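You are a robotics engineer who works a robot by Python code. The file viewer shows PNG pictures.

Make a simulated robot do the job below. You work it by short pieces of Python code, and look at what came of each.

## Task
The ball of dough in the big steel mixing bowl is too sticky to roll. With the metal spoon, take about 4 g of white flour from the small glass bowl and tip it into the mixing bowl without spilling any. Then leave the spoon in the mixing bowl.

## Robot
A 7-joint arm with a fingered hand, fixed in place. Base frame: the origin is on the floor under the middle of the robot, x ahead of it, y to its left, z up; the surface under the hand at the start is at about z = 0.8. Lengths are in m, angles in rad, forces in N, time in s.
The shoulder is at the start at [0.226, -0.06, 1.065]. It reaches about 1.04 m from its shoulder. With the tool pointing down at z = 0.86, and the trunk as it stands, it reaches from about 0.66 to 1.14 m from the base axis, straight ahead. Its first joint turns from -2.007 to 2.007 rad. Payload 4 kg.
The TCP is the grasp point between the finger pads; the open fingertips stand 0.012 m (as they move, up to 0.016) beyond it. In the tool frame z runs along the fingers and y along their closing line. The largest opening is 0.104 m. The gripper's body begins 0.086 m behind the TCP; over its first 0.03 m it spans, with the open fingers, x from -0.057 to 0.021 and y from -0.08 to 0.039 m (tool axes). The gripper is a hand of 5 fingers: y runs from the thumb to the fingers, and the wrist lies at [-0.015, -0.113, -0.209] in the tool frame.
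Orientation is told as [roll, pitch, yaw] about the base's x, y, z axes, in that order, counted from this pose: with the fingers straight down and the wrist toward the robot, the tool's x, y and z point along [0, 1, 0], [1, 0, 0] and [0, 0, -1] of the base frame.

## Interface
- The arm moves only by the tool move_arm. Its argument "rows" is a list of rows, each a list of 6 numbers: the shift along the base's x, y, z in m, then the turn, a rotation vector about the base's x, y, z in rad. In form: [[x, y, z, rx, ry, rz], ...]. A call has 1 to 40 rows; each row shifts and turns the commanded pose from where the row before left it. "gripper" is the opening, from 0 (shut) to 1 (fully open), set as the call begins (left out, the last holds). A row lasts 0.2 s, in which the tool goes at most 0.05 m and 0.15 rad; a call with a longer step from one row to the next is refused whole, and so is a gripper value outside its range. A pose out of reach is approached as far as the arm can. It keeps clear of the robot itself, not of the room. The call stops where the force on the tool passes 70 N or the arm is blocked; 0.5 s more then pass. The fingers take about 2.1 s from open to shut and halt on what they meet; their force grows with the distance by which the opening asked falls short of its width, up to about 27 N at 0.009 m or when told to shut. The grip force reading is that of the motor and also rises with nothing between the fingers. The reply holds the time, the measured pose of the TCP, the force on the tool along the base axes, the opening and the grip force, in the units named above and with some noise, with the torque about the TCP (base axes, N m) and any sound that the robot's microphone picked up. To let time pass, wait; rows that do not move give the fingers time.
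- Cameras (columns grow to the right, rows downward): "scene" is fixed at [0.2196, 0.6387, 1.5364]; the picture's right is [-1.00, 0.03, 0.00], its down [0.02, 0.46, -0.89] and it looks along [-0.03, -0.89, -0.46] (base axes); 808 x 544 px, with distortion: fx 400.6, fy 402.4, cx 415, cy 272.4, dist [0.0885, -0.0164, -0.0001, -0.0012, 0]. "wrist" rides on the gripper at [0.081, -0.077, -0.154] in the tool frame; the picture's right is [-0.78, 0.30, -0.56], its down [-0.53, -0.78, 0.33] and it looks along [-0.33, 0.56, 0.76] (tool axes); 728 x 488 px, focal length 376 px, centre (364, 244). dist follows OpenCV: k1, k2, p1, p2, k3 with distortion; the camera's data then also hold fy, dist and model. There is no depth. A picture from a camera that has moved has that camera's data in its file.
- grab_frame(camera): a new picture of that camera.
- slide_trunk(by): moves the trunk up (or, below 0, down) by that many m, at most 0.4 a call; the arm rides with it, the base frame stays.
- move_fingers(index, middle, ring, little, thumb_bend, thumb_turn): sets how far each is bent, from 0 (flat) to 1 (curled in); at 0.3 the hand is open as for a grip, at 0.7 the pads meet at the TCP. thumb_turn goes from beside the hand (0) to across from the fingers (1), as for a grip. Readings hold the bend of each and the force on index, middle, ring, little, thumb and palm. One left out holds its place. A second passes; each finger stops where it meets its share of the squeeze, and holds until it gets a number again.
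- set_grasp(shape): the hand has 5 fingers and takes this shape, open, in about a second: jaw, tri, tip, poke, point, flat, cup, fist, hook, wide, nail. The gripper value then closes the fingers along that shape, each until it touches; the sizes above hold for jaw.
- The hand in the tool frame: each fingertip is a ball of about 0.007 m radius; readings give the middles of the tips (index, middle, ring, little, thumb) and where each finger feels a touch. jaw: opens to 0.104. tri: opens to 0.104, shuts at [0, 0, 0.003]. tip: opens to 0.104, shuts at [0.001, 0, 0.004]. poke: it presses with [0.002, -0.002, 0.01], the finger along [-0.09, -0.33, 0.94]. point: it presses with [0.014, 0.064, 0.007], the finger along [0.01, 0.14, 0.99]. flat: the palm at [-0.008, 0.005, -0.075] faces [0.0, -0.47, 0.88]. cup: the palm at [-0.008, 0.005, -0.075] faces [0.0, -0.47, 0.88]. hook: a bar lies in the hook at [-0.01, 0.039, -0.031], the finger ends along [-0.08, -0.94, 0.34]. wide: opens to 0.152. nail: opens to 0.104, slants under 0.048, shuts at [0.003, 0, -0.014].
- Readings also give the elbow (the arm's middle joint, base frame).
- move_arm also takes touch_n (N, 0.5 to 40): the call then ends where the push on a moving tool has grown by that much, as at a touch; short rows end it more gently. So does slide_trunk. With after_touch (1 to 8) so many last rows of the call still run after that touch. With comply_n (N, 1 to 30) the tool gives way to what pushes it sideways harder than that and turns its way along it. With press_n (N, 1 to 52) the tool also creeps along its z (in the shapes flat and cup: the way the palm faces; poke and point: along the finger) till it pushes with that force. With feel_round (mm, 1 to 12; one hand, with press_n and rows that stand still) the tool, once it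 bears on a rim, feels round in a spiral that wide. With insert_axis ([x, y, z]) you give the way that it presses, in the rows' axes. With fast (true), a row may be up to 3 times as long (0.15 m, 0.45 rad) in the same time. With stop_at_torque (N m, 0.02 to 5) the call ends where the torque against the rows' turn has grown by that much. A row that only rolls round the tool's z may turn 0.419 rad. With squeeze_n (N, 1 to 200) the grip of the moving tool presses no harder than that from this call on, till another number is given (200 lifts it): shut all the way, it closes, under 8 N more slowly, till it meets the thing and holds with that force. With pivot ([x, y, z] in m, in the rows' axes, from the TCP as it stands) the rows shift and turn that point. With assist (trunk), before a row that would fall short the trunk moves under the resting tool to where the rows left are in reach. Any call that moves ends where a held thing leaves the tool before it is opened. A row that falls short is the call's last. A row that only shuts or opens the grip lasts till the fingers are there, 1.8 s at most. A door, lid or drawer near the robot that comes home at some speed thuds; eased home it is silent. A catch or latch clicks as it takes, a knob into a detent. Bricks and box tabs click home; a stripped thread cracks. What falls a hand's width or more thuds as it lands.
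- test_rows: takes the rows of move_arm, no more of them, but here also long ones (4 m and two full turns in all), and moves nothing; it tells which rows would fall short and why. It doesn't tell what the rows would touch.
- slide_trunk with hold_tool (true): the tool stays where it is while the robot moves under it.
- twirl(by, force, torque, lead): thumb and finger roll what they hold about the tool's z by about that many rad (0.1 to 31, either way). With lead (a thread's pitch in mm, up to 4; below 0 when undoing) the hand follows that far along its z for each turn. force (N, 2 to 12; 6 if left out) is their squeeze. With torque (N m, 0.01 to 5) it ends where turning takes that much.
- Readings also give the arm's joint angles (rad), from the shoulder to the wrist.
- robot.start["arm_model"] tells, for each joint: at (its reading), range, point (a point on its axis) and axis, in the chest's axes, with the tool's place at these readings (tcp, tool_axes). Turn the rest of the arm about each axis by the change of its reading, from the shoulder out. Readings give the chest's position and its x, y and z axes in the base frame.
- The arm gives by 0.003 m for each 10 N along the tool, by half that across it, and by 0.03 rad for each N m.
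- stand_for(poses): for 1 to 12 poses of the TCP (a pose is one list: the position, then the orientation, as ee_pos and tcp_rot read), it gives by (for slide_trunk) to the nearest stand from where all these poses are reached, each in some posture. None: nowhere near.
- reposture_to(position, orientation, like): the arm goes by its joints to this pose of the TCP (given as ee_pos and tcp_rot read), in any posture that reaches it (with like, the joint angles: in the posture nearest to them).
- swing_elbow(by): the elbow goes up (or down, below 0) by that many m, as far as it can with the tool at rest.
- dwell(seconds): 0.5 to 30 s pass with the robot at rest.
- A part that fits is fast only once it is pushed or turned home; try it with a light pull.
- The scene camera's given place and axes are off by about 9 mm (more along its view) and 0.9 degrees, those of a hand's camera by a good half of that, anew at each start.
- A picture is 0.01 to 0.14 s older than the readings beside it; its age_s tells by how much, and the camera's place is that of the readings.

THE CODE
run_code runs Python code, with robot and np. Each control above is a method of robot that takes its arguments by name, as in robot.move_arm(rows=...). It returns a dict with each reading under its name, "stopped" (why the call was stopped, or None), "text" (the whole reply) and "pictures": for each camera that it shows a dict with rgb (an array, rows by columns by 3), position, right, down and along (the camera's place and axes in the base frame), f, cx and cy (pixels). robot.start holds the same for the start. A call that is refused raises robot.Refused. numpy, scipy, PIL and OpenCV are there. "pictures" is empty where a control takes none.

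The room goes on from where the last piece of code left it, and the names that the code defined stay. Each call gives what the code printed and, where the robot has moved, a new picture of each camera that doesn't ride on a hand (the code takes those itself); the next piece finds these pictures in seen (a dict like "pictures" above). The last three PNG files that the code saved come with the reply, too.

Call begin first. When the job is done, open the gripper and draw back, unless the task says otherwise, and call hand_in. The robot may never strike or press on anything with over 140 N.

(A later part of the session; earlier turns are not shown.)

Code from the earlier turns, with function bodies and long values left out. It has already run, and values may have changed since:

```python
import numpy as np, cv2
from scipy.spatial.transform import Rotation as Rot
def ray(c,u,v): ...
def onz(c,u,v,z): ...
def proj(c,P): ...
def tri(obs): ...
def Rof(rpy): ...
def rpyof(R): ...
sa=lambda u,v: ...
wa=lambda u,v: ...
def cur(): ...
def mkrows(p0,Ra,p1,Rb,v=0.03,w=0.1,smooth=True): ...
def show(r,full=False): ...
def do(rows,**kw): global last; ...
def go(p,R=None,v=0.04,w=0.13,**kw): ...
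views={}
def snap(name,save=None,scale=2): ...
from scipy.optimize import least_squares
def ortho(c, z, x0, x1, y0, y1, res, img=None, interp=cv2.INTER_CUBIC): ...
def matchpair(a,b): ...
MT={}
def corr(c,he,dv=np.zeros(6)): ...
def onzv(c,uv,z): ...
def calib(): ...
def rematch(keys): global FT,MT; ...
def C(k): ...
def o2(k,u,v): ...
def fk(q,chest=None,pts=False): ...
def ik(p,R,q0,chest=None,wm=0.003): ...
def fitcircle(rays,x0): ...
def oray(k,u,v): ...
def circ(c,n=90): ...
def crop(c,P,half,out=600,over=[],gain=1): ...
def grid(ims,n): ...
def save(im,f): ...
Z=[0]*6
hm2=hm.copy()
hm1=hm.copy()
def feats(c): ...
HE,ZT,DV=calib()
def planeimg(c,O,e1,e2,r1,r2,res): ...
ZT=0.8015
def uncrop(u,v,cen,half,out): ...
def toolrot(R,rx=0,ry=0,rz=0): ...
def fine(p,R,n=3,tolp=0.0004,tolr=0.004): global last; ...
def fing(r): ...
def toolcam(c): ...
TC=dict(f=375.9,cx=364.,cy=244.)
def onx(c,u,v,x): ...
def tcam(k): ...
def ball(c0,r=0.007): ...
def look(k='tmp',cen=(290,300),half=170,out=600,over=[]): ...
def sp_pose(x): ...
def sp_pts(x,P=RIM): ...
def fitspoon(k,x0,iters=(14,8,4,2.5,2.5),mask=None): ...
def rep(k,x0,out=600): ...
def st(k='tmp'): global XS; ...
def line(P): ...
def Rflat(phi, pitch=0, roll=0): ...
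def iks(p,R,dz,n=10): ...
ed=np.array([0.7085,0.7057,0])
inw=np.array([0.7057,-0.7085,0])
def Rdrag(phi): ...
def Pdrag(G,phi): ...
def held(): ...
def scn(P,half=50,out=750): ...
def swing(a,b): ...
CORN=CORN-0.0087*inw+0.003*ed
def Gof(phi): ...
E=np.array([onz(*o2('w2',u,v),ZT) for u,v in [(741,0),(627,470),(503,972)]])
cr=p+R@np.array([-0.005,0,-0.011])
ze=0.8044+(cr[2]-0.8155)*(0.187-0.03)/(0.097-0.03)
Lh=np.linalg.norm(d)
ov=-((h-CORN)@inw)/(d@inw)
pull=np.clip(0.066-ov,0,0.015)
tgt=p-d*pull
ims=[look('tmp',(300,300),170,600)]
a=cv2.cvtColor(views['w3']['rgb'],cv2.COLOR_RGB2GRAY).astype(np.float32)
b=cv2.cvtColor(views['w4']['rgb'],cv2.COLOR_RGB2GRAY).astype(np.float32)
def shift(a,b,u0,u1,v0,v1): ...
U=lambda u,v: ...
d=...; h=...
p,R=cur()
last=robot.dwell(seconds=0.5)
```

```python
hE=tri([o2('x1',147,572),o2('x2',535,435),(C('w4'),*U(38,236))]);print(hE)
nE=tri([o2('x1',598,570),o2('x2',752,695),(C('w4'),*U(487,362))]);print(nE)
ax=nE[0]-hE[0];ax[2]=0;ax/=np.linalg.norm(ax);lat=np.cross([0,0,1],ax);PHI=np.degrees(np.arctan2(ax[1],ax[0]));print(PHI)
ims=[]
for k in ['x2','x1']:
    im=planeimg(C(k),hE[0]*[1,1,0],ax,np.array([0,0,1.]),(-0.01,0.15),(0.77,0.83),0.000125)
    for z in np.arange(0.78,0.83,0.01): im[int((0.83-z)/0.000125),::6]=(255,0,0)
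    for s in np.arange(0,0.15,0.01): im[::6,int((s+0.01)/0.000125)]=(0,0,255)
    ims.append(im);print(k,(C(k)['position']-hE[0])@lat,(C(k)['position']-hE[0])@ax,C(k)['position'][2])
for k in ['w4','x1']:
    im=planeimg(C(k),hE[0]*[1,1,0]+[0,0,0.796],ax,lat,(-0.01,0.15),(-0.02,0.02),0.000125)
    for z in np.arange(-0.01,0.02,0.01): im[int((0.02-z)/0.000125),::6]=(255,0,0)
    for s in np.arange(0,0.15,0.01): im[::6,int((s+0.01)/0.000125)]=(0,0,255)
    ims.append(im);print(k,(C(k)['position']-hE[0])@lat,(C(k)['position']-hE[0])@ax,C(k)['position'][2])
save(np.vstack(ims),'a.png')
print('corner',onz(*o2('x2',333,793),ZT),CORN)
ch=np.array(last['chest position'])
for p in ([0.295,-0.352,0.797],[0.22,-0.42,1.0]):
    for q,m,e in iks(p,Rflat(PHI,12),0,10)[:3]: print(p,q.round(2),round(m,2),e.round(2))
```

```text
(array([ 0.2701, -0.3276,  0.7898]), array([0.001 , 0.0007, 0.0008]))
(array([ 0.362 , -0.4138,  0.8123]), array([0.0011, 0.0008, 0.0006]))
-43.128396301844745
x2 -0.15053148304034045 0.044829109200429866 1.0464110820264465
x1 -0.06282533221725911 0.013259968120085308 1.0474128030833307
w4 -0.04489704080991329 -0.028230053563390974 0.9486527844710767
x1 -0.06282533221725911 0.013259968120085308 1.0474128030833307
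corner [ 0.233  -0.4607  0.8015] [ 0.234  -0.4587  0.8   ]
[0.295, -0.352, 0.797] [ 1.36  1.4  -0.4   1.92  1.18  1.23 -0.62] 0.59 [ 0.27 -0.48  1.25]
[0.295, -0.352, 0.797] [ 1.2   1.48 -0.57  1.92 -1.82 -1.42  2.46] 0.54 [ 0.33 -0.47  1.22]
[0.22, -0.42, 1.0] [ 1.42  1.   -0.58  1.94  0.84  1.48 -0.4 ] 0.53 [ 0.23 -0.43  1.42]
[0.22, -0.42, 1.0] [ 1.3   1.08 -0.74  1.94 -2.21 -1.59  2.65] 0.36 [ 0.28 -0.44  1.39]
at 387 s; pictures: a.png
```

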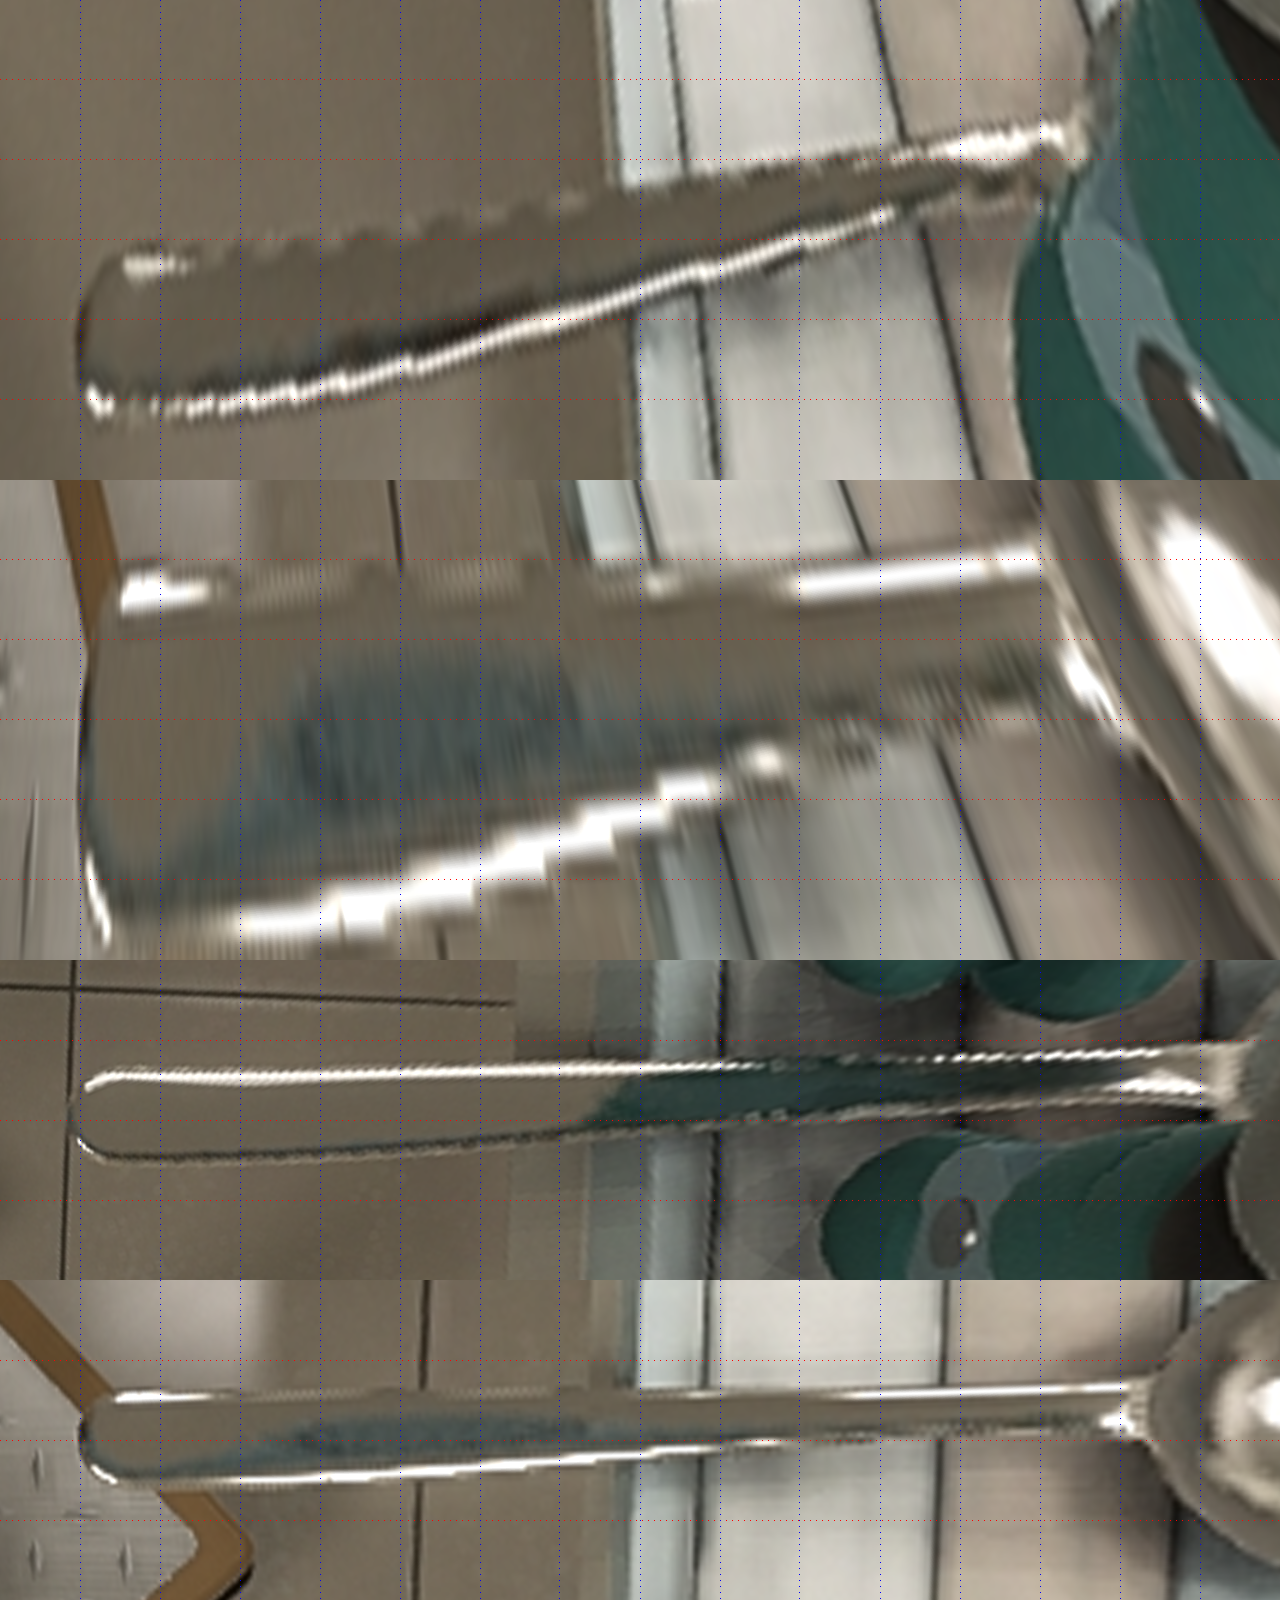

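```python
def sect(k,u,v):
    o,d=ray(*o2(k,u,v));return np.array([(o-CORN)@inw,o[2]]),np.array([d@inw,d[2]])
def tri2(L):
    A=np.zeros((2,2));b=np.zeros(2)
    for o,d in L:
        d=d/np.linalg.norm(d);M=np.eye(2)-np.outer(d,d);A+=M;b+=M@o
    return np.linalg.solve(A,b)
print([sect(k,400,400)[0] for k in ('w1','w2','x1','x2')])
print('apron bottom',tri2([sect('w1',338,390),sect('w2',611,316),sect('x1',402,480)]))
print('slab bottom',tri2([sect('w1',375,400),sect('w2',645,316),sect('x1',413,480)]))
o,d=sect('w2',645,316);print('slab bottom if flush',o+d*(-o[0]/d[0]))
go([0.26,-0.45,1.03],[0,0,1.0])
Rf=Rflat(PHI-4,11)
r=robot.reposture_to(position=[0.2,-0.40,1.03],orientation=[float(a) for a in rpyof(Rf)],like=[1.42,1.0,-0.58,1.94,0.84,1.48,-0.4]);last=r;show(last,True)
print(cur()[1],Rf)
snap('y0','a.png')
```

```text
[array([-0.0708,  0.9472]), array([-0.0864,  0.9471]), array([-0.052 ,  1.0474]), array([-0.0174,  1.0464])]
apron bottom [0.0019 0.765 ]
slab bottom [0.001 0.787]
slab bottom if flush [0.     0.7901]
t 388.6 pos [0.2593, -0.4494, 1.0276] rot [-0.002, -0.001, 1.001] F [0.3, 0.8, -0.4] T [0.0, 0.0, -0.01] w 0.0204 g 0.1 stop None
time: 393.8
ee_pos: [0.2003, -0.401, 1.0301]
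tcp_rot: [1.576, 1.383, -0.813]
contact_force: [-0.1, 0.8, -1.3]
wrist_torque: [-0.01, -0.01, 0.01]
grip_width: 0.0204
grasp_force: 0.0
shape: tri
bend: [0.61, 0.61, 0.95, 0.96, 0.62, 1.0]
finger forces: [0.0, 0.1, 0.0, 0.0, 0.1, 0.0]
fingertips: [[0.0093, 0.0179, 0.0031], [-0.0088, 0.0196, 0.0043], [-0.0246, -0.0066, -0.0558], [-0.0368, -0.0081, -0.0615], [0.0005, -0.0187, 0.0021]]
joint angles: [1.442, 0.92, -0.634, 2.019, 0.806, 1.491, -0.398]
elbow: [0.2202, -0.4162, 1.4454]
trunk travel left (down, up): [-0.749, 0.161]
chest position: [0.2, -0.0014, 1.2145]
chest axes: [[1.0, 0.0, -0.0004], [0.0, 1.0, 0.0012], [0.0004, -0.0012, 1.0]]
[[ 0.6714  0.1283  0.7299]
 [-0.7171 -0.1356  0.6836]
 [ 0.1867 -0.9824  0.001 ]] [[ 0.6679  0.1298  0.7329]
 [-0.7194 -0.1398  0.6804]
 [ 0.1908 -0.9816  0.    ]]
at 394 s; pictures: scene, a.png
```

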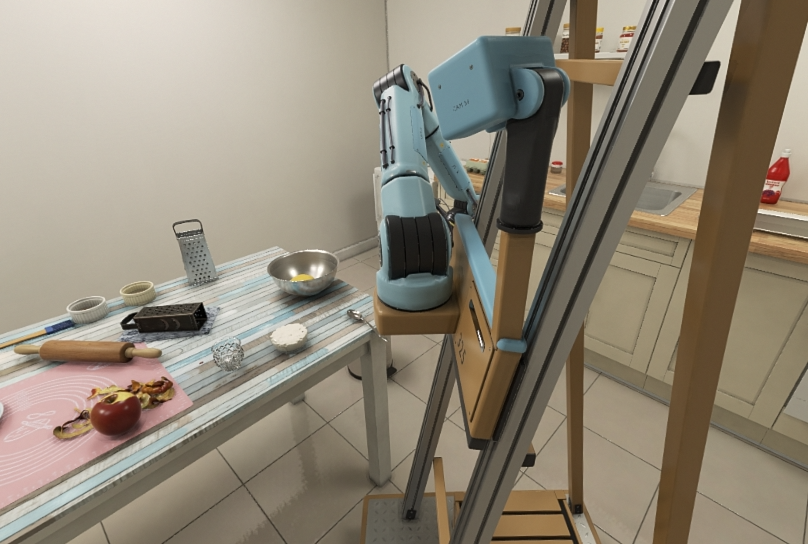

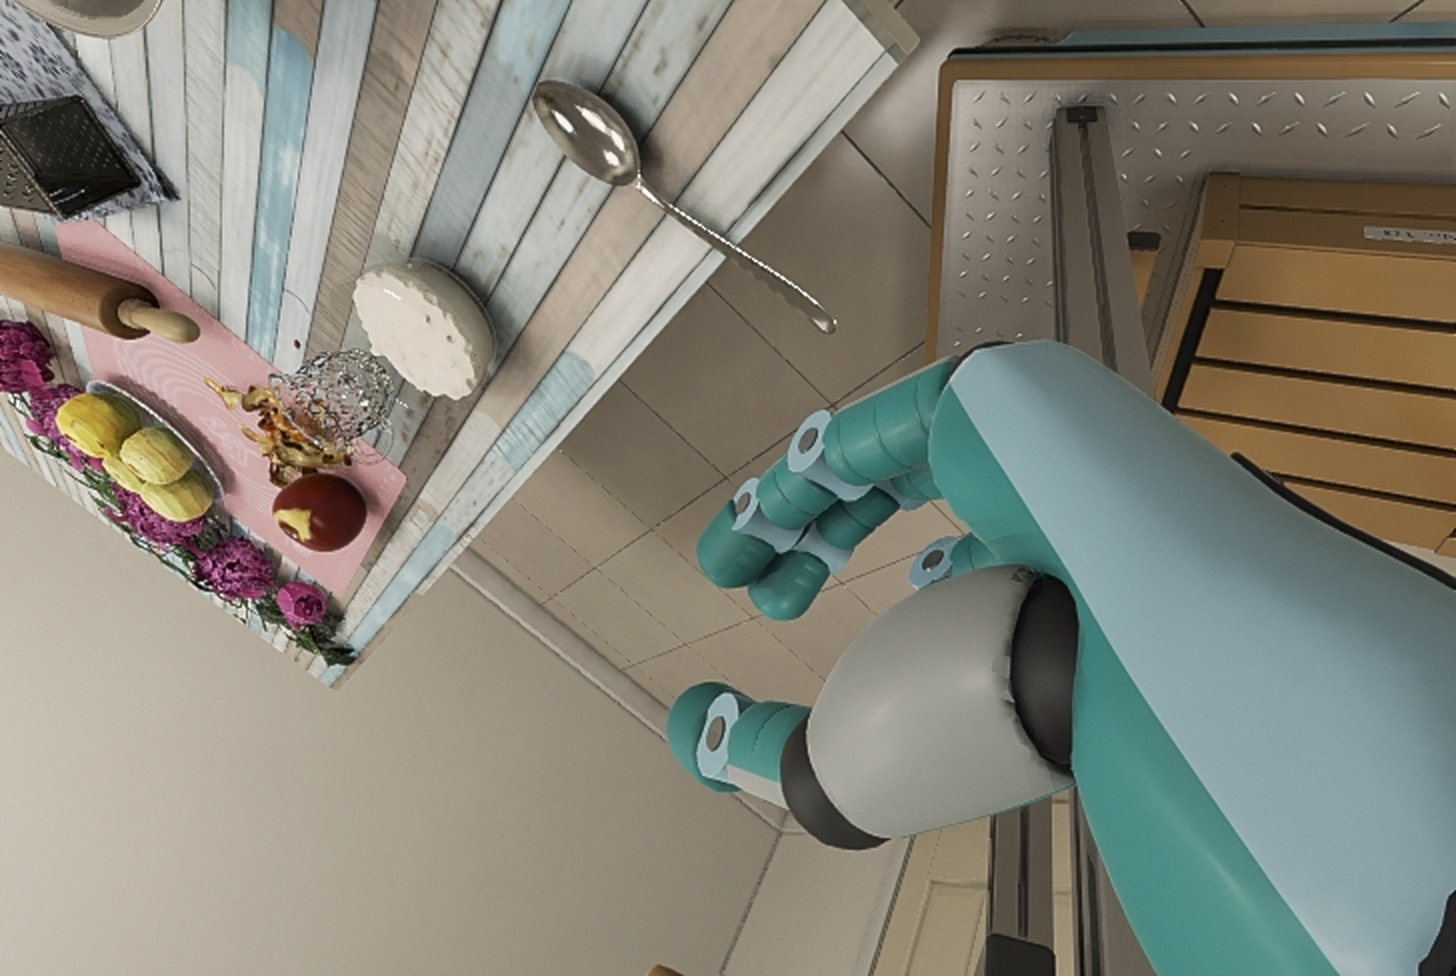

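```python
do([Z]*3,gripper=0.24)
Rf=Rflat(PHI-7,12)
Hc=hE[0]*[1,1,0]+0.036*ax+[0,0,0.7945]
PF=Hc-Rf@np.array([0,-0.0005,0.0034]);print(PF,(PF-CORN)@inw,(PF-CORN)@ed)
pre=PF-0.06*ed-0.012*inw
p0,Ra=cur();print(robot.test_rows(rows=mkrows(p0,Ra,pre+[0,0,0.08],Rf,0.05,0.15,False)+[[0,0,-0.08,0,0,0],list(map(float,np.r_[PF-pre,0,0,0]))])['text'])
go(pre+[0,0,0.10],Rf);last=robot.dwell(seconds=0.5);snap('y1','a.png')
go(pre,Rf,v=0.012,touch_n=4);last=robot.dwell(seconds=0.5);snap('y2','b.png');print(last['joint angles'])
```

```text
[ 0.2938 -0.3545  0.794 ] -0.031593749574238994 0.11594464434608685
every row is in reach
fingertips at the last pose, as now bent (base frame): [[0.305, -0.361, 0.777], [0.293, -0.347, 0.774], [0.234, -0.369, 0.795], [0.222, -0.364, 0.794], [0.292, -0.347, 0.813]]
t 396.4 pos [0.2422, -0.3882, 0.8943] rot [1.575, 1.355, -0.875] F [0.6, 0.0, 0.7] T [0.01, -0.01, 0.02] w 0.0228 g 0.1 stop None
t 401.9 pos [0.2426, -0.3878, 0.7932] rot [1.569, 1.355, -0.882] F [0.7, -0.1, -0.3] T [0.02, 0.04, 0.04] w 0.0228 g 0.1 stop None
[1.518, 1.393, -0.41, 1.845, 1.134, 1.26, -0.56]
at 402 s; pictures: scene, a.png, b.png
```

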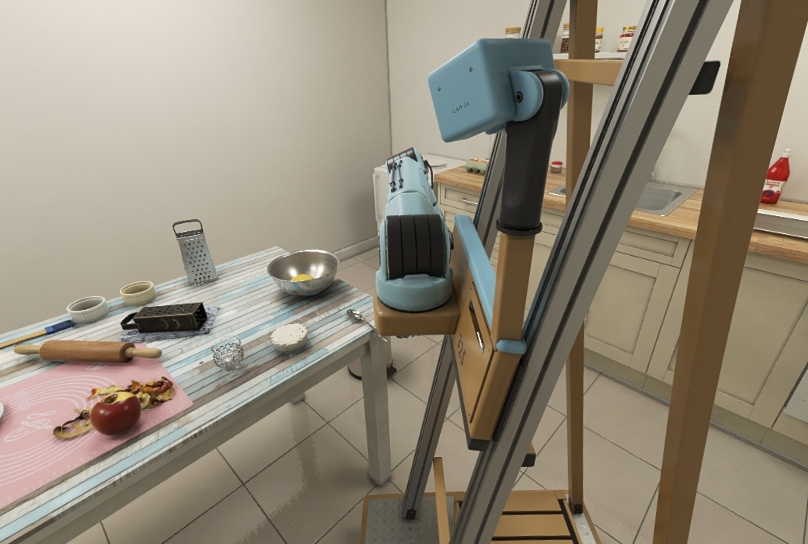

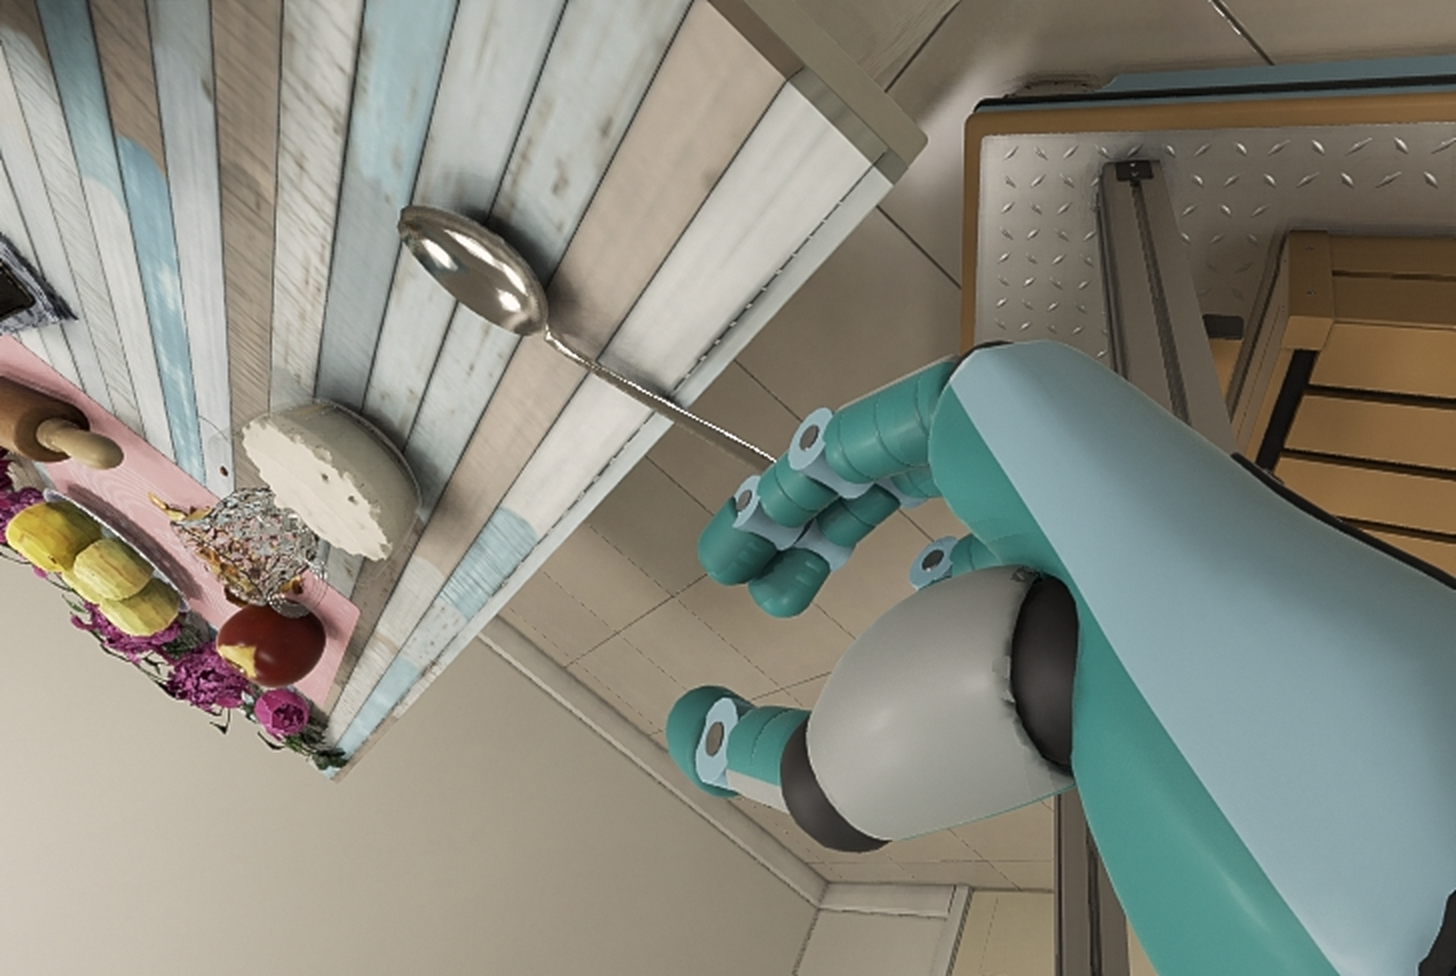

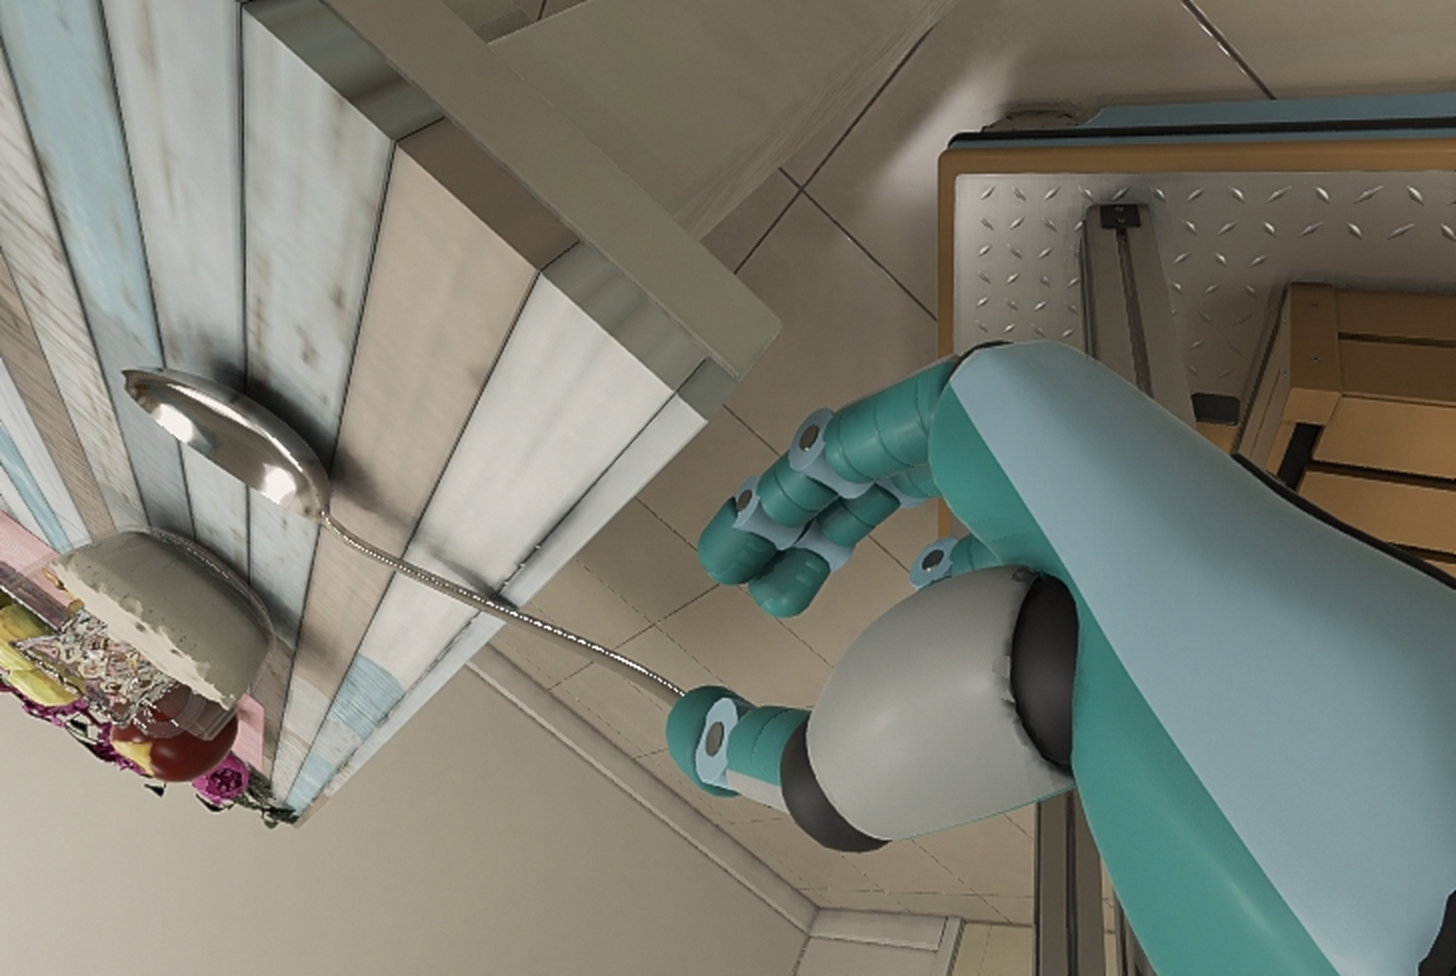

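```python
def feats(c):
    h=hm1 if c.get('open',False) else hm2
    im,uv=ortho(c,ZT,0.2,1.1,-0.9,0.05,0.001);m,_=ortho(c,ZT,0.2,1.1,-0.9,0.05,0.001,h,cv2.INTER_NEAREST)
    X,Y=np.meshgrid(np.arange(1.1,0.2,-0.001),np.arange(0.05,-0.9,-0.001),indexing='ij')
    ok=((X-CORN[0])*inw[0]+(Y-CORN[1])*inw[1]>-0.01)&((X-CORN[0])*ed[0]+(Y-CORN[1])*ed[1]>-0.01)
    ok&=np.hypot(X-c['position'][0],Y-c['position'][1])<2.2*(c['position'][2]-ZT)
    for cc,r in [((0.55,-0.308),0.075),((0.567,-0.621),0.14),((0.69,-0.23),0.07)]: ok&=np.hypot(X-cc[0],Y-cc[1])>r
    m=m*ok.astype(np.uint8)
    m=cv2.erode(m,np.ones((5,5),np.uint8))
    return cv2.cvtColor(im,cv2.COLOR_RGB2GRAY),m,uv
def calib():
    ks=sorted({k for ab in MT for k in ab})
    def res(x):
        cs={k:corr(views[k],x[:6],x[7+6*i:13+6*i]) for i,k in enumerate(ks)}
        r=[]
        for (a,b),m in MT.items():
            e=(onzv(cs[a],m[:,0],x[6])-onzv(cs[b],m[:,1],x[6]))[:,:2].ravel()/0.0005
            r.append(np.sign(e)*np.sqrt(np.log1p(e*e)))
        r.append(x[:3]/0.004);r.append(x[3:6]/0.007);r.append([(x[6]-0.8015)/0.001])
        dv=x[7:].reshape(-1,6);r.append(dv[:,:3].ravel()/0.0007);r.append(dv[:,3:].ravel()/0.0018)
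        return np.concatenate(r)
    x=np.zeros(7+6*len(ks));x[6]=ZT;x[:6]=HE
    s=least_squares(res,x,x_scale=0.001,max_nfev=30)
    print('he',s.x[:6],'z',s.x[6],'med',np.median(np.abs(s.fun)))
    for i,k in enumerate(ks): print(k,s.x[7+6*i:13+6*i],sum(len(m) for ab,m in MT.items() if k in ab))
    print('sd',np.sqrt(np.diag(np.linalg.inv(s.jac.T@s.jac)))[:7])
    return s.x[:6],s.x[6],{k:s.x[7+6*i:13+6*i] for i,k in enumerate(ks)}
HE1=HE.copy()
rematch(['v0','v1','v2','v3','v4','v5','v6','s1','s3','s4','s5','t1','w1','x1','x2','y0','y1']);HEn,ZTn,DVn=calib();print(HE1)
```

```text
he [-0.0027 -0.0013  0.0058 -0.0014 -0.004  -0.0022] z 0.8003892239039173 med 0.3496669285340569
s1 [-0.0004 -0.0003 -0.0004 -0.0013  0.0009  0.0004] 539
s3 [-0.0002  0.0001  0.0001  0.0006  0.0021  0.0012] 391
s4 [ 0.0006  0.0002 -0.0005 -0.0001  0.0009 -0.0012] 256
s5 [ 0.0003 -0.0004  0.0005 -0.     -0.0003 -0.0009] 288
t1 [-0.0009  0.001  -0.0005  0.0013  0.0006  0.0006] 262
v0 [-0.0007 -0.0003 -0.0004  0.0004 -0.0013  0.0013] 835
v1 [-0.0005 -0.0001 -0.0006 -0.0004  0.0004 -0.0012] 699
v2 [ 0.0005  0.0002 -0.0003  0.0004  0.0021 -0.0011] 685
v3 [-0.0001  0.0005  0.0001 -0.0008 -0.0014 -0.001 ] 595
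v4 [-0.0001 -0.0004 -0.0004 -0.0012 -0.0006  0.0005] 595
v5 [-0.0001 -0.0004  0.0003 -0.     -0.0005 -0.0004] 707
v6 [-0.      0.0004  0.001   0.0011  0.0009  0.0003] 239
w1 [ 0.0005  0.0002  0.0008 -0.0001 -0.0019  0.0003] 74
x1 [ 0.0002 -0.0004  0.0006  0.0008  0.      0.0005] 242
y0 [ 0.0005 -0.0001 -0.0003 -0.0008 -0.0003 -0.0011] 372
y1 [ 0.0004 -0.0001  0.0004  0.0005 -0.0016 -0.0007] 161
sd [0.0003 0.0002 0.0005 0.0006 0.0005 0.0007 0.0004]
[-0.0024 -0.0017  0.0057 -0.0026 -0.0038 -0.0015]
at 402 s; pictures: none, as the robot has not moved
```

```python
HE,DV=HEn,DVn
tc=[toolcam(corr(views[k],HE)) for k in views]
for k in ('position','right','down','along'): TC[k]=np.mean([t[k] for t in tc],0)
hE=tri([o2('x1',147,572),o2('x2',535,435),(C('w4'),*U(38,236)),o2('y0',834,329)]);print(hE)
nE=tri([o2('x1',598,570),o2('y0',637,179),o2('y1',545,328),o2('y2',324,514)]);print(nE)
tE=tri([o2('y0',535,88),o2('y1',399,219),o2('y2',124,380)]);print(tE,np.linalg.norm(tE[0]-hE[0]))
ax=nE[0]-hE[0];ax[2]=0;ax/=np.linalg.norm(ax);lat=np.cross([0,0,1],ax);PHI=np.degrees(np.arctan2(ax[1],ax[0]));print(PHI,(tE[0]-hE[0])@lat)
ims=[]
for k in ['y2','y1','y0']:
    im=planeimg(C(k),hE[0]*[1,1,0],ax,np.array([0,0,1.]),(-0.01,0.2),(0.78,0.835),0.000125)
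    for z in np.arange(0.79,0.835,0.01): im[int((0.835-z)/0.000125),::6]=(255,0,0)
    for s in np.arange(0,0.2,0.01): im[::6,int((s+0.01)/0.000125)]=(0,0,255)
    ims.append(im);print(k,(C(k)['position']-hE[0])@lat,(C(k)['position']-hE[0])@ax,C(k)['position'][2])
save(np.vstack(ims),'a.png')
```

```text
(array([ 0.27  , -0.3279,  0.7901]), array([0.0011, 0.001 , 0.0007, 0.0006]))
(array([ 0.361 , -0.4139,  0.8123]), array([0.0007, 0.0004, 0.0001, 0.0007]))
(array([ 0.4054, -0.4551,  0.8164]), array([0.0011, 0.0006, 0.0011])) 0.18765104440796307
-43.38799583981013 0.0005682355606313296
y2 -0.2163242607400377 0.06802665564652544 0.8828884026442239
y1 -0.21800146983691807 0.06829787168138939 0.9841280894251853
y0 -0.25328799262972923 0.05774925038597084 1.1179392350362638
at 402 s; pictures: a.png
```

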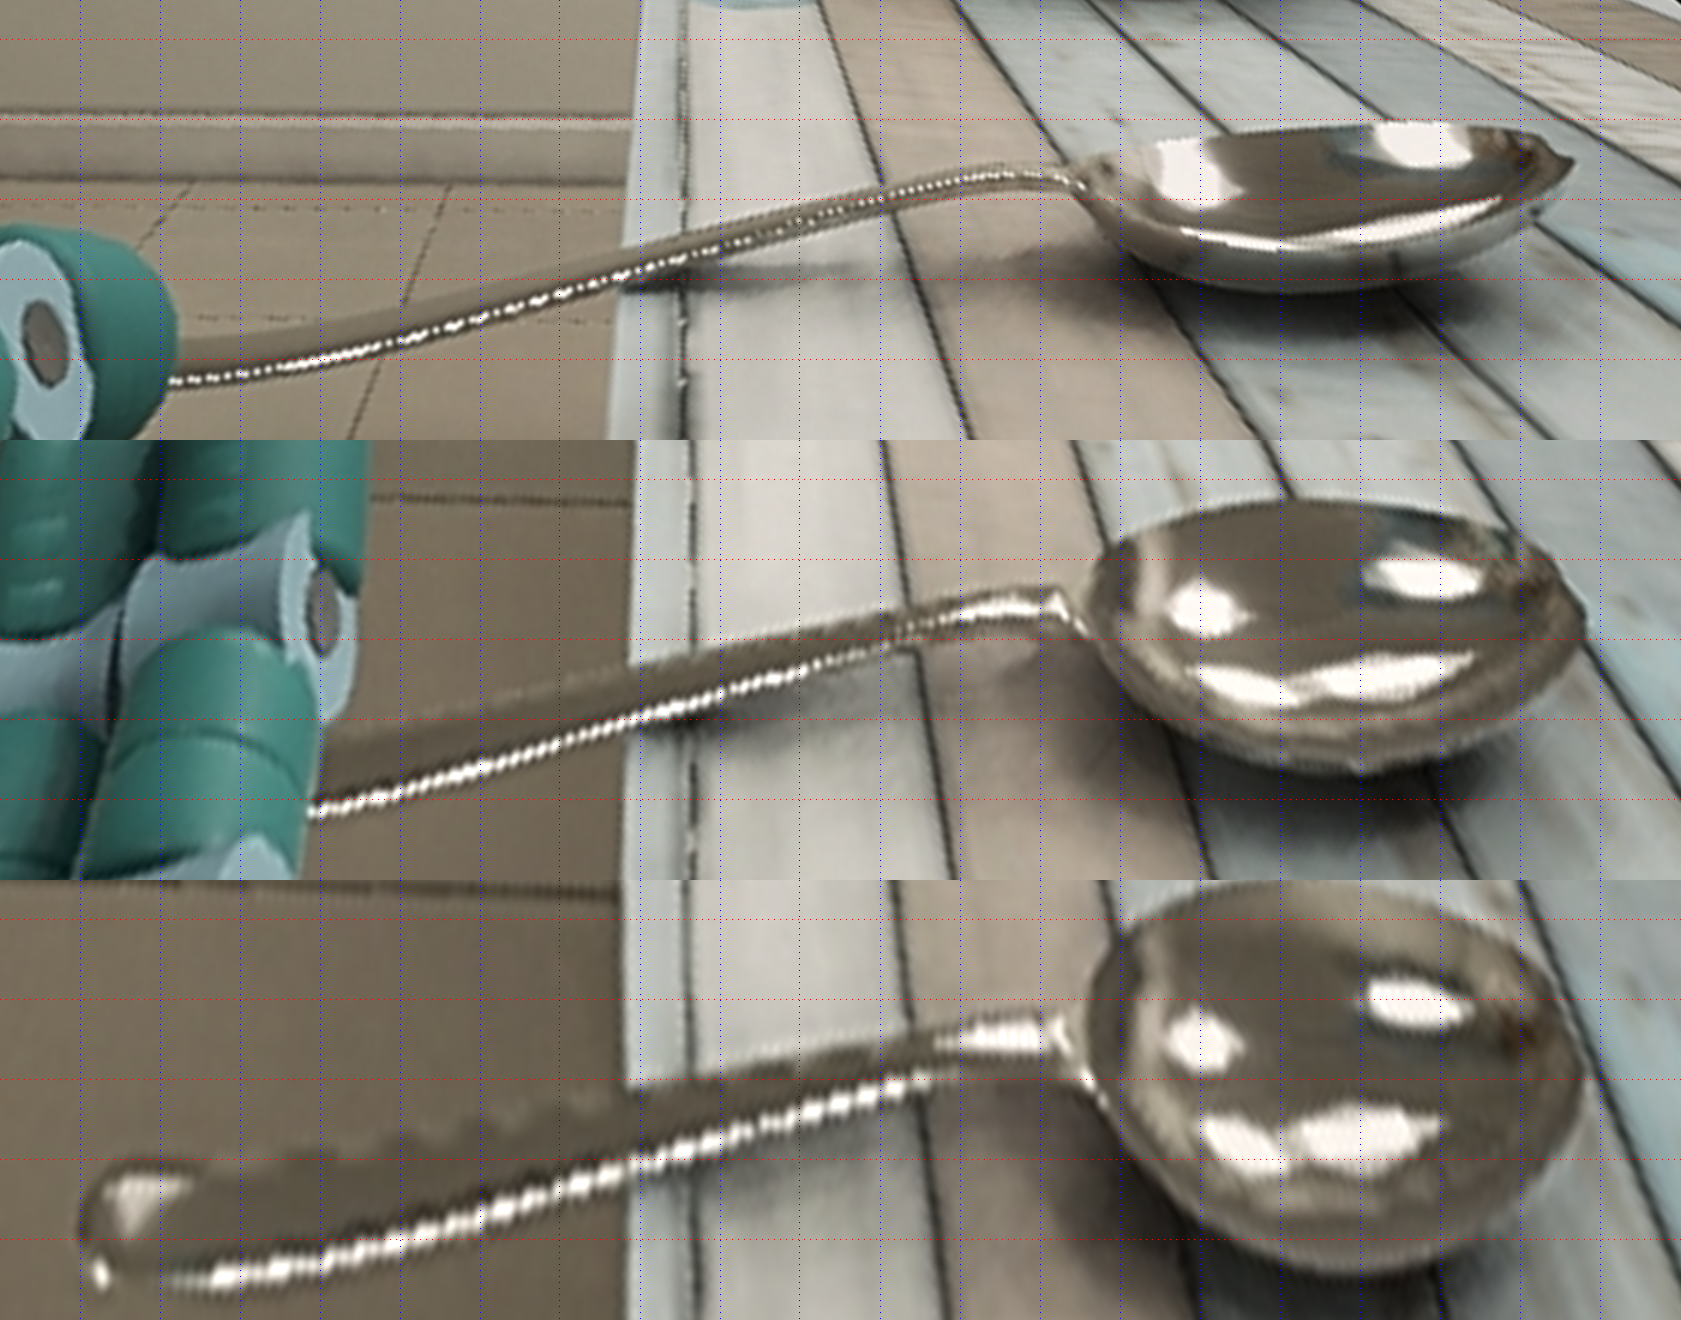

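```python
Rf=Rflat(PHI-6,12.3)
Hc=hE[0]*[1,1,0]+0.036*ax+[0,0,0.7935]
PF=Hc-Rf@np.array([0,-0.0007,0.0034]);print(PF,(PF-CORN)@inw)
HP=np.array([hE[0]*[1,1,0]+t*ax+[0,0,z] for t,z in [(0,0.7901),(0.012,0.7897),(0.02,0.7904),(0.03,0.7919),(0.04,0.7941),(0.05,0.7966),(0.068,0.8015),(0.09,0.808),(0.11,0.8125),(0.126,0.8122),(0.187,0.8147)]])
go(PF-0.022*ed-0.003*inw,Rf,v=0.008,touch_n=3);last=robot.dwell(seconds=0.5);snap('y3')
if not last['stopped']:
    go(PF,Rf,v=0.003,touch_n=2.5);fine(PF,Rf);last=robot.dwell(seconds=2);fing(last);print(last['mean force']);snap('y4')
save(grid([crop(C(k),(250,290),190,850,[HP]) for k in ('y3','y4')],2),'a.png')
```

```text
[ 0.2937 -0.3549  0.7928] -0.03140857378023696
t 404.7 pos [0.276, -0.3694, 0.795] rot [1.569, 1.36, -0.863] F [0.3, 0.1, 0.7] T [0.03, 0.0, -0.01] w 0.0228 g 0.1 stop None
t 408.0 pos [0.2925, -0.3544, 0.7912] rot [1.569, 1.36, -0.863] F [-0.5, 0.5, -1.0] T [-0.01, 0.0, 0.04] w 0.0228 g 0.1 stop None
t 412.9 pos [0.2929, -0.3555, 0.7907] rot [1.544, 1.356, -0.887] F [-0.5, 0.0, -0.8] T [-0.06, 0.0, 0.0] w 0.0228 g 0.0 stop None
0.0228 0.1 bend [0.6, 0.6, 0.95, 0.96, 0.61, 1.0] ff [0.0, 0.0, 0.0, 0.0, 0.1, 0.0] 
  tips [[0.0091, 0.019, 0.0036], [-0.0089, 0.0199, 0.004], [-0.001, -0.0201, 0.0031]] 
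  touch None
[-0.11, 0.04, -0.12]
at 415 s; pictures: scene, a.png
```

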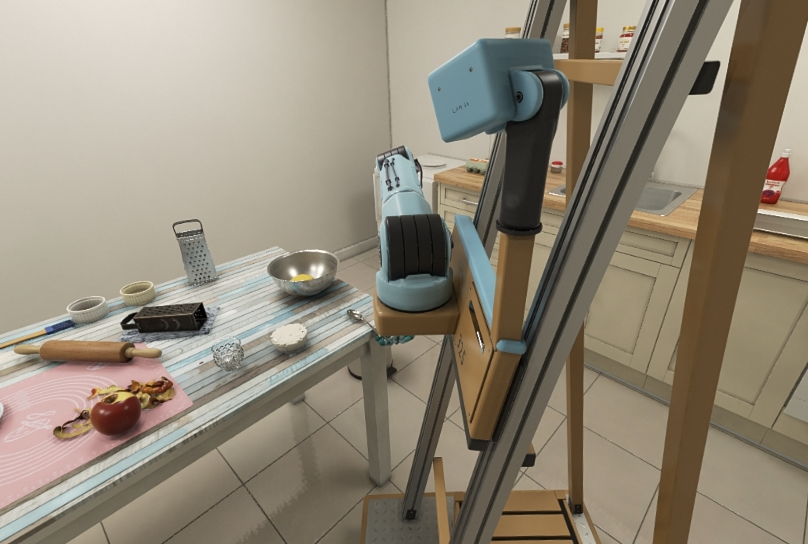

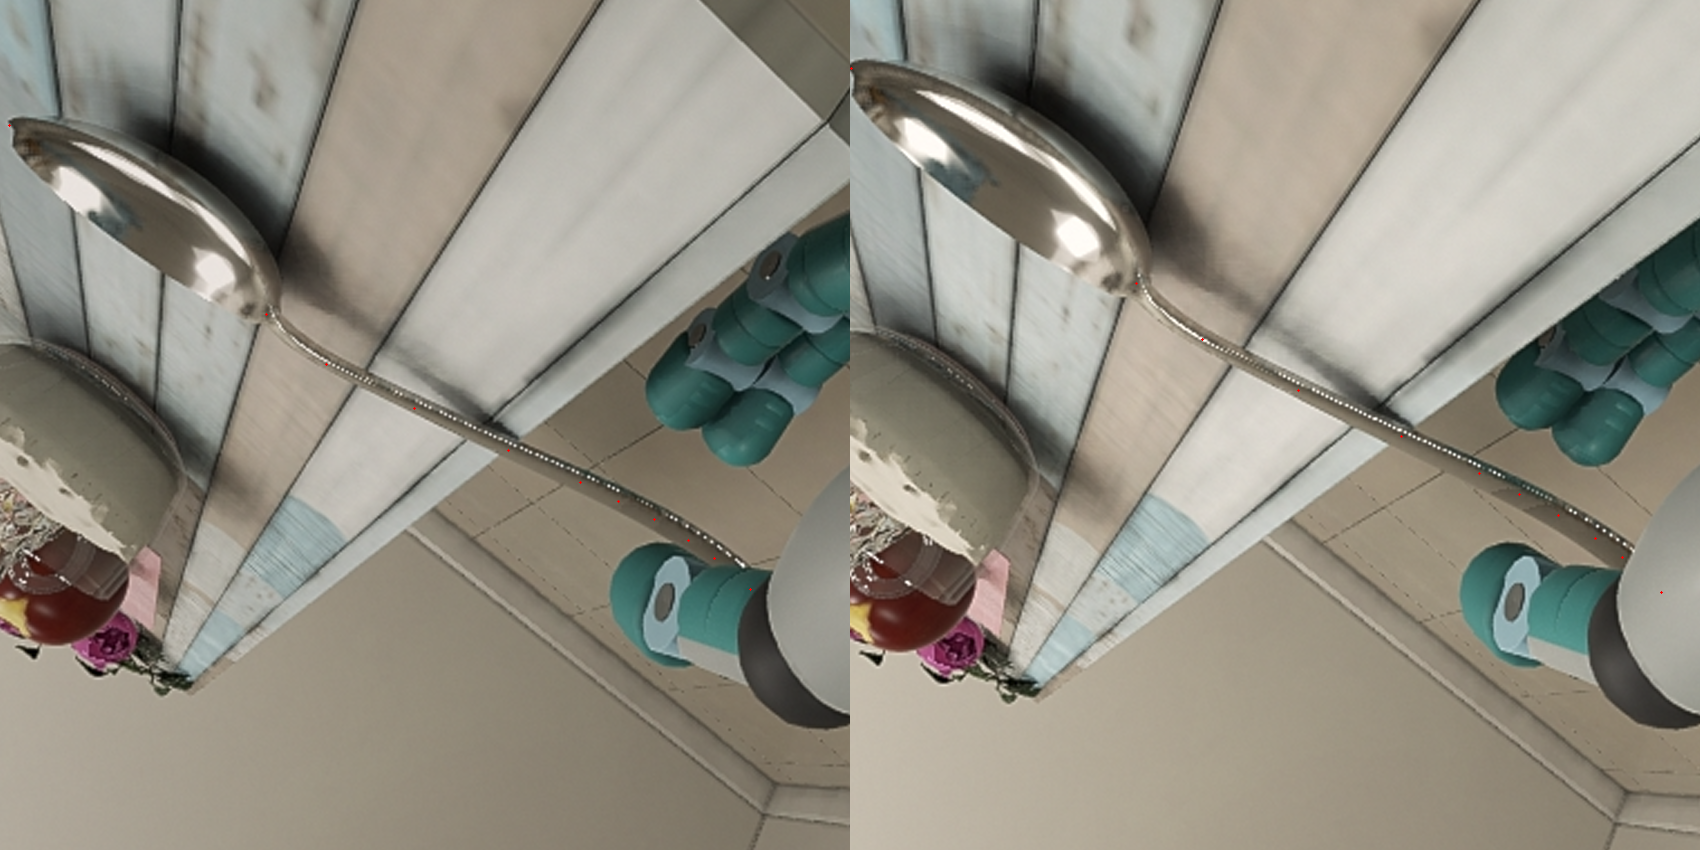

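```python
def avgpose(n=3):
    global last
    ps=[];Rs=[]
    for j in range(n):
        last=robot.dwell(seconds=0.5);a,B=cur();ps.append(a);Rs.append(B)
    return np.mean(ps,0),Rot.from_matrix(Rs).mean().as_matrix()
for i in range(6):
    p,R=avgpose();h=R.T@(Hc-p);print(h*1000,p)
    e=h-np.array([0,-0.0007,0.0034])
    if abs(e[2])<0.0006 and abs(e[1])<0.001 and abs(e[0])<0.002: break
    do([list(np.r_[0.6*R@e,0,0,0]),Z])
snap('y4');save(crop(C('y4'),(350,320),80,1000,[HP]),'a.png')
```

```text
[ 0.4069 -2.6976  3.8997] [ 0.2933 -0.3553  0.7908]
[-0.073  -1.9786  3.0768] [ 0.2941 -0.355   0.7916]
[-0.3155 -0.3587  2.9052] [ 0.2942 -0.3548  0.7932]
at 420 s; pictures: scene, a.png
```

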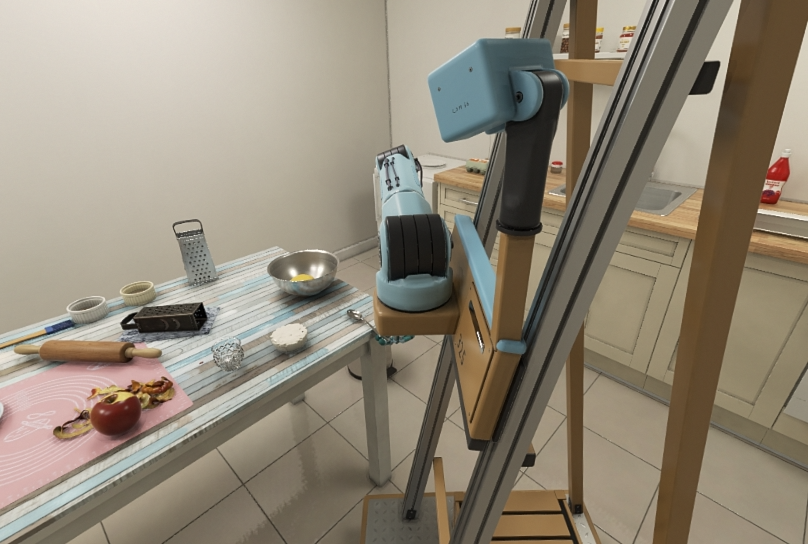

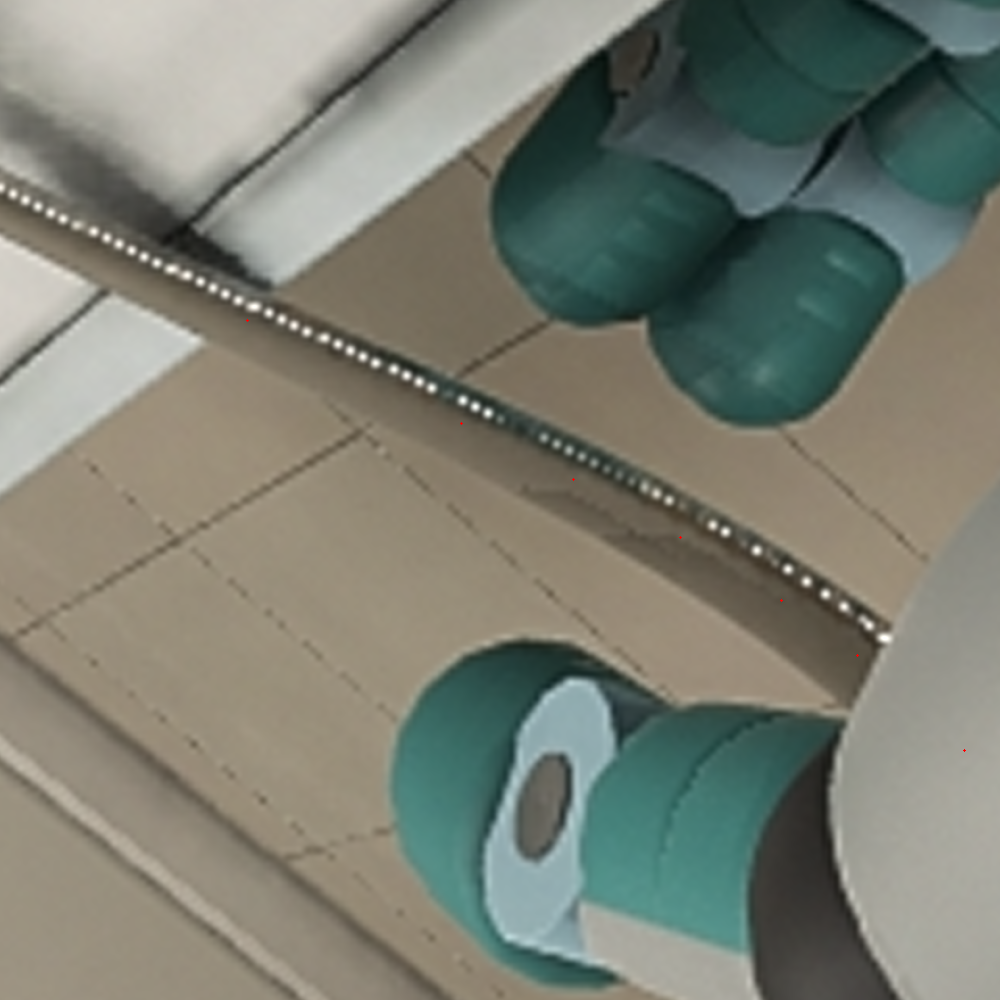

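```python
ims=[]
do([Z]*5,gripper=0.12,squeeze_n=4);fing(last)
do([Z]*5,gripper=0.06,squeeze_n=4);fing(last);snap('z0');ims.append(crop(C('z0'),(250,290),200,800,[HP]))
do([Z]*6,gripper=0.0,squeeze_n=4);fing(last);last=robot.dwell(seconds=2);fing(last);print(last['mean force']);snap('z1');ims.append(crop(C('z1'),(250,290),200,800,[HP]))
save(grid(ims,2),'a.png')
```

```text
0.0119 0.0 bend [0.65, 0.65, 0.95, 0.96, 0.65, 1.0] ff [0.1, 0.0, 0.1, 0.0, 0.0, 0.1] 
  tips [[0.0089, 0.0138, 0.0044], [-0.0094, 0.0127, 0.0043], [-0.0004, -0.0138, 0.0024]] 
  touch None
0.0065 0.1 bend [0.67, 0.68, 0.95, 0.96, 0.67, 1.0] ff [0.1, 0.0, 0.0, 0.1, 0.1, 0.1] 
  tips [[0.0089, 0.0094, 0.0036], [-0.0093, 0.01, 0.0038], [-0.0003, -0.012, 0.0026]] 
  touch None
0.0 3.9 bend [0.69, 0.7, 0.99, 1.0, 0.7, 1.0] ff [2.8, 1.8, 0.0, 0.1, 4.5, 0.1] 
  tips [[0.0086, 0.0049, 0.0047], [-0.0081, 0.0058, 0.0036], [-0.0009, -0.0082, 0.0028]] 
  touch [[0.0095, 0.0001, 0.0042], [-0.0078, 0.0009, 0.0039], None, None, [-0.0002, -0.0008, 0.0043]]
0.0 4.1 bend [0.69, 0.7, 1.0, 1.0, 0.7, 1.0] ff [2.8, 1.9, 0.0, 0.1, 4.4, 0.1] 
  tips [[0.0086, 0.0049, 0.0047], [-0.0081, 0.0058, 0.0036], [-0.0009, -0.0082, 0.0028]] 
  touch [[0.009, -0.0001, 0.004], [-0.0075, 0.0005, 0.0031], None, None, [0.0, -0.0019, 0.0033]]
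[0.08, -0.22, 0.1]
at 427 s; pictures: scene, a.png
```

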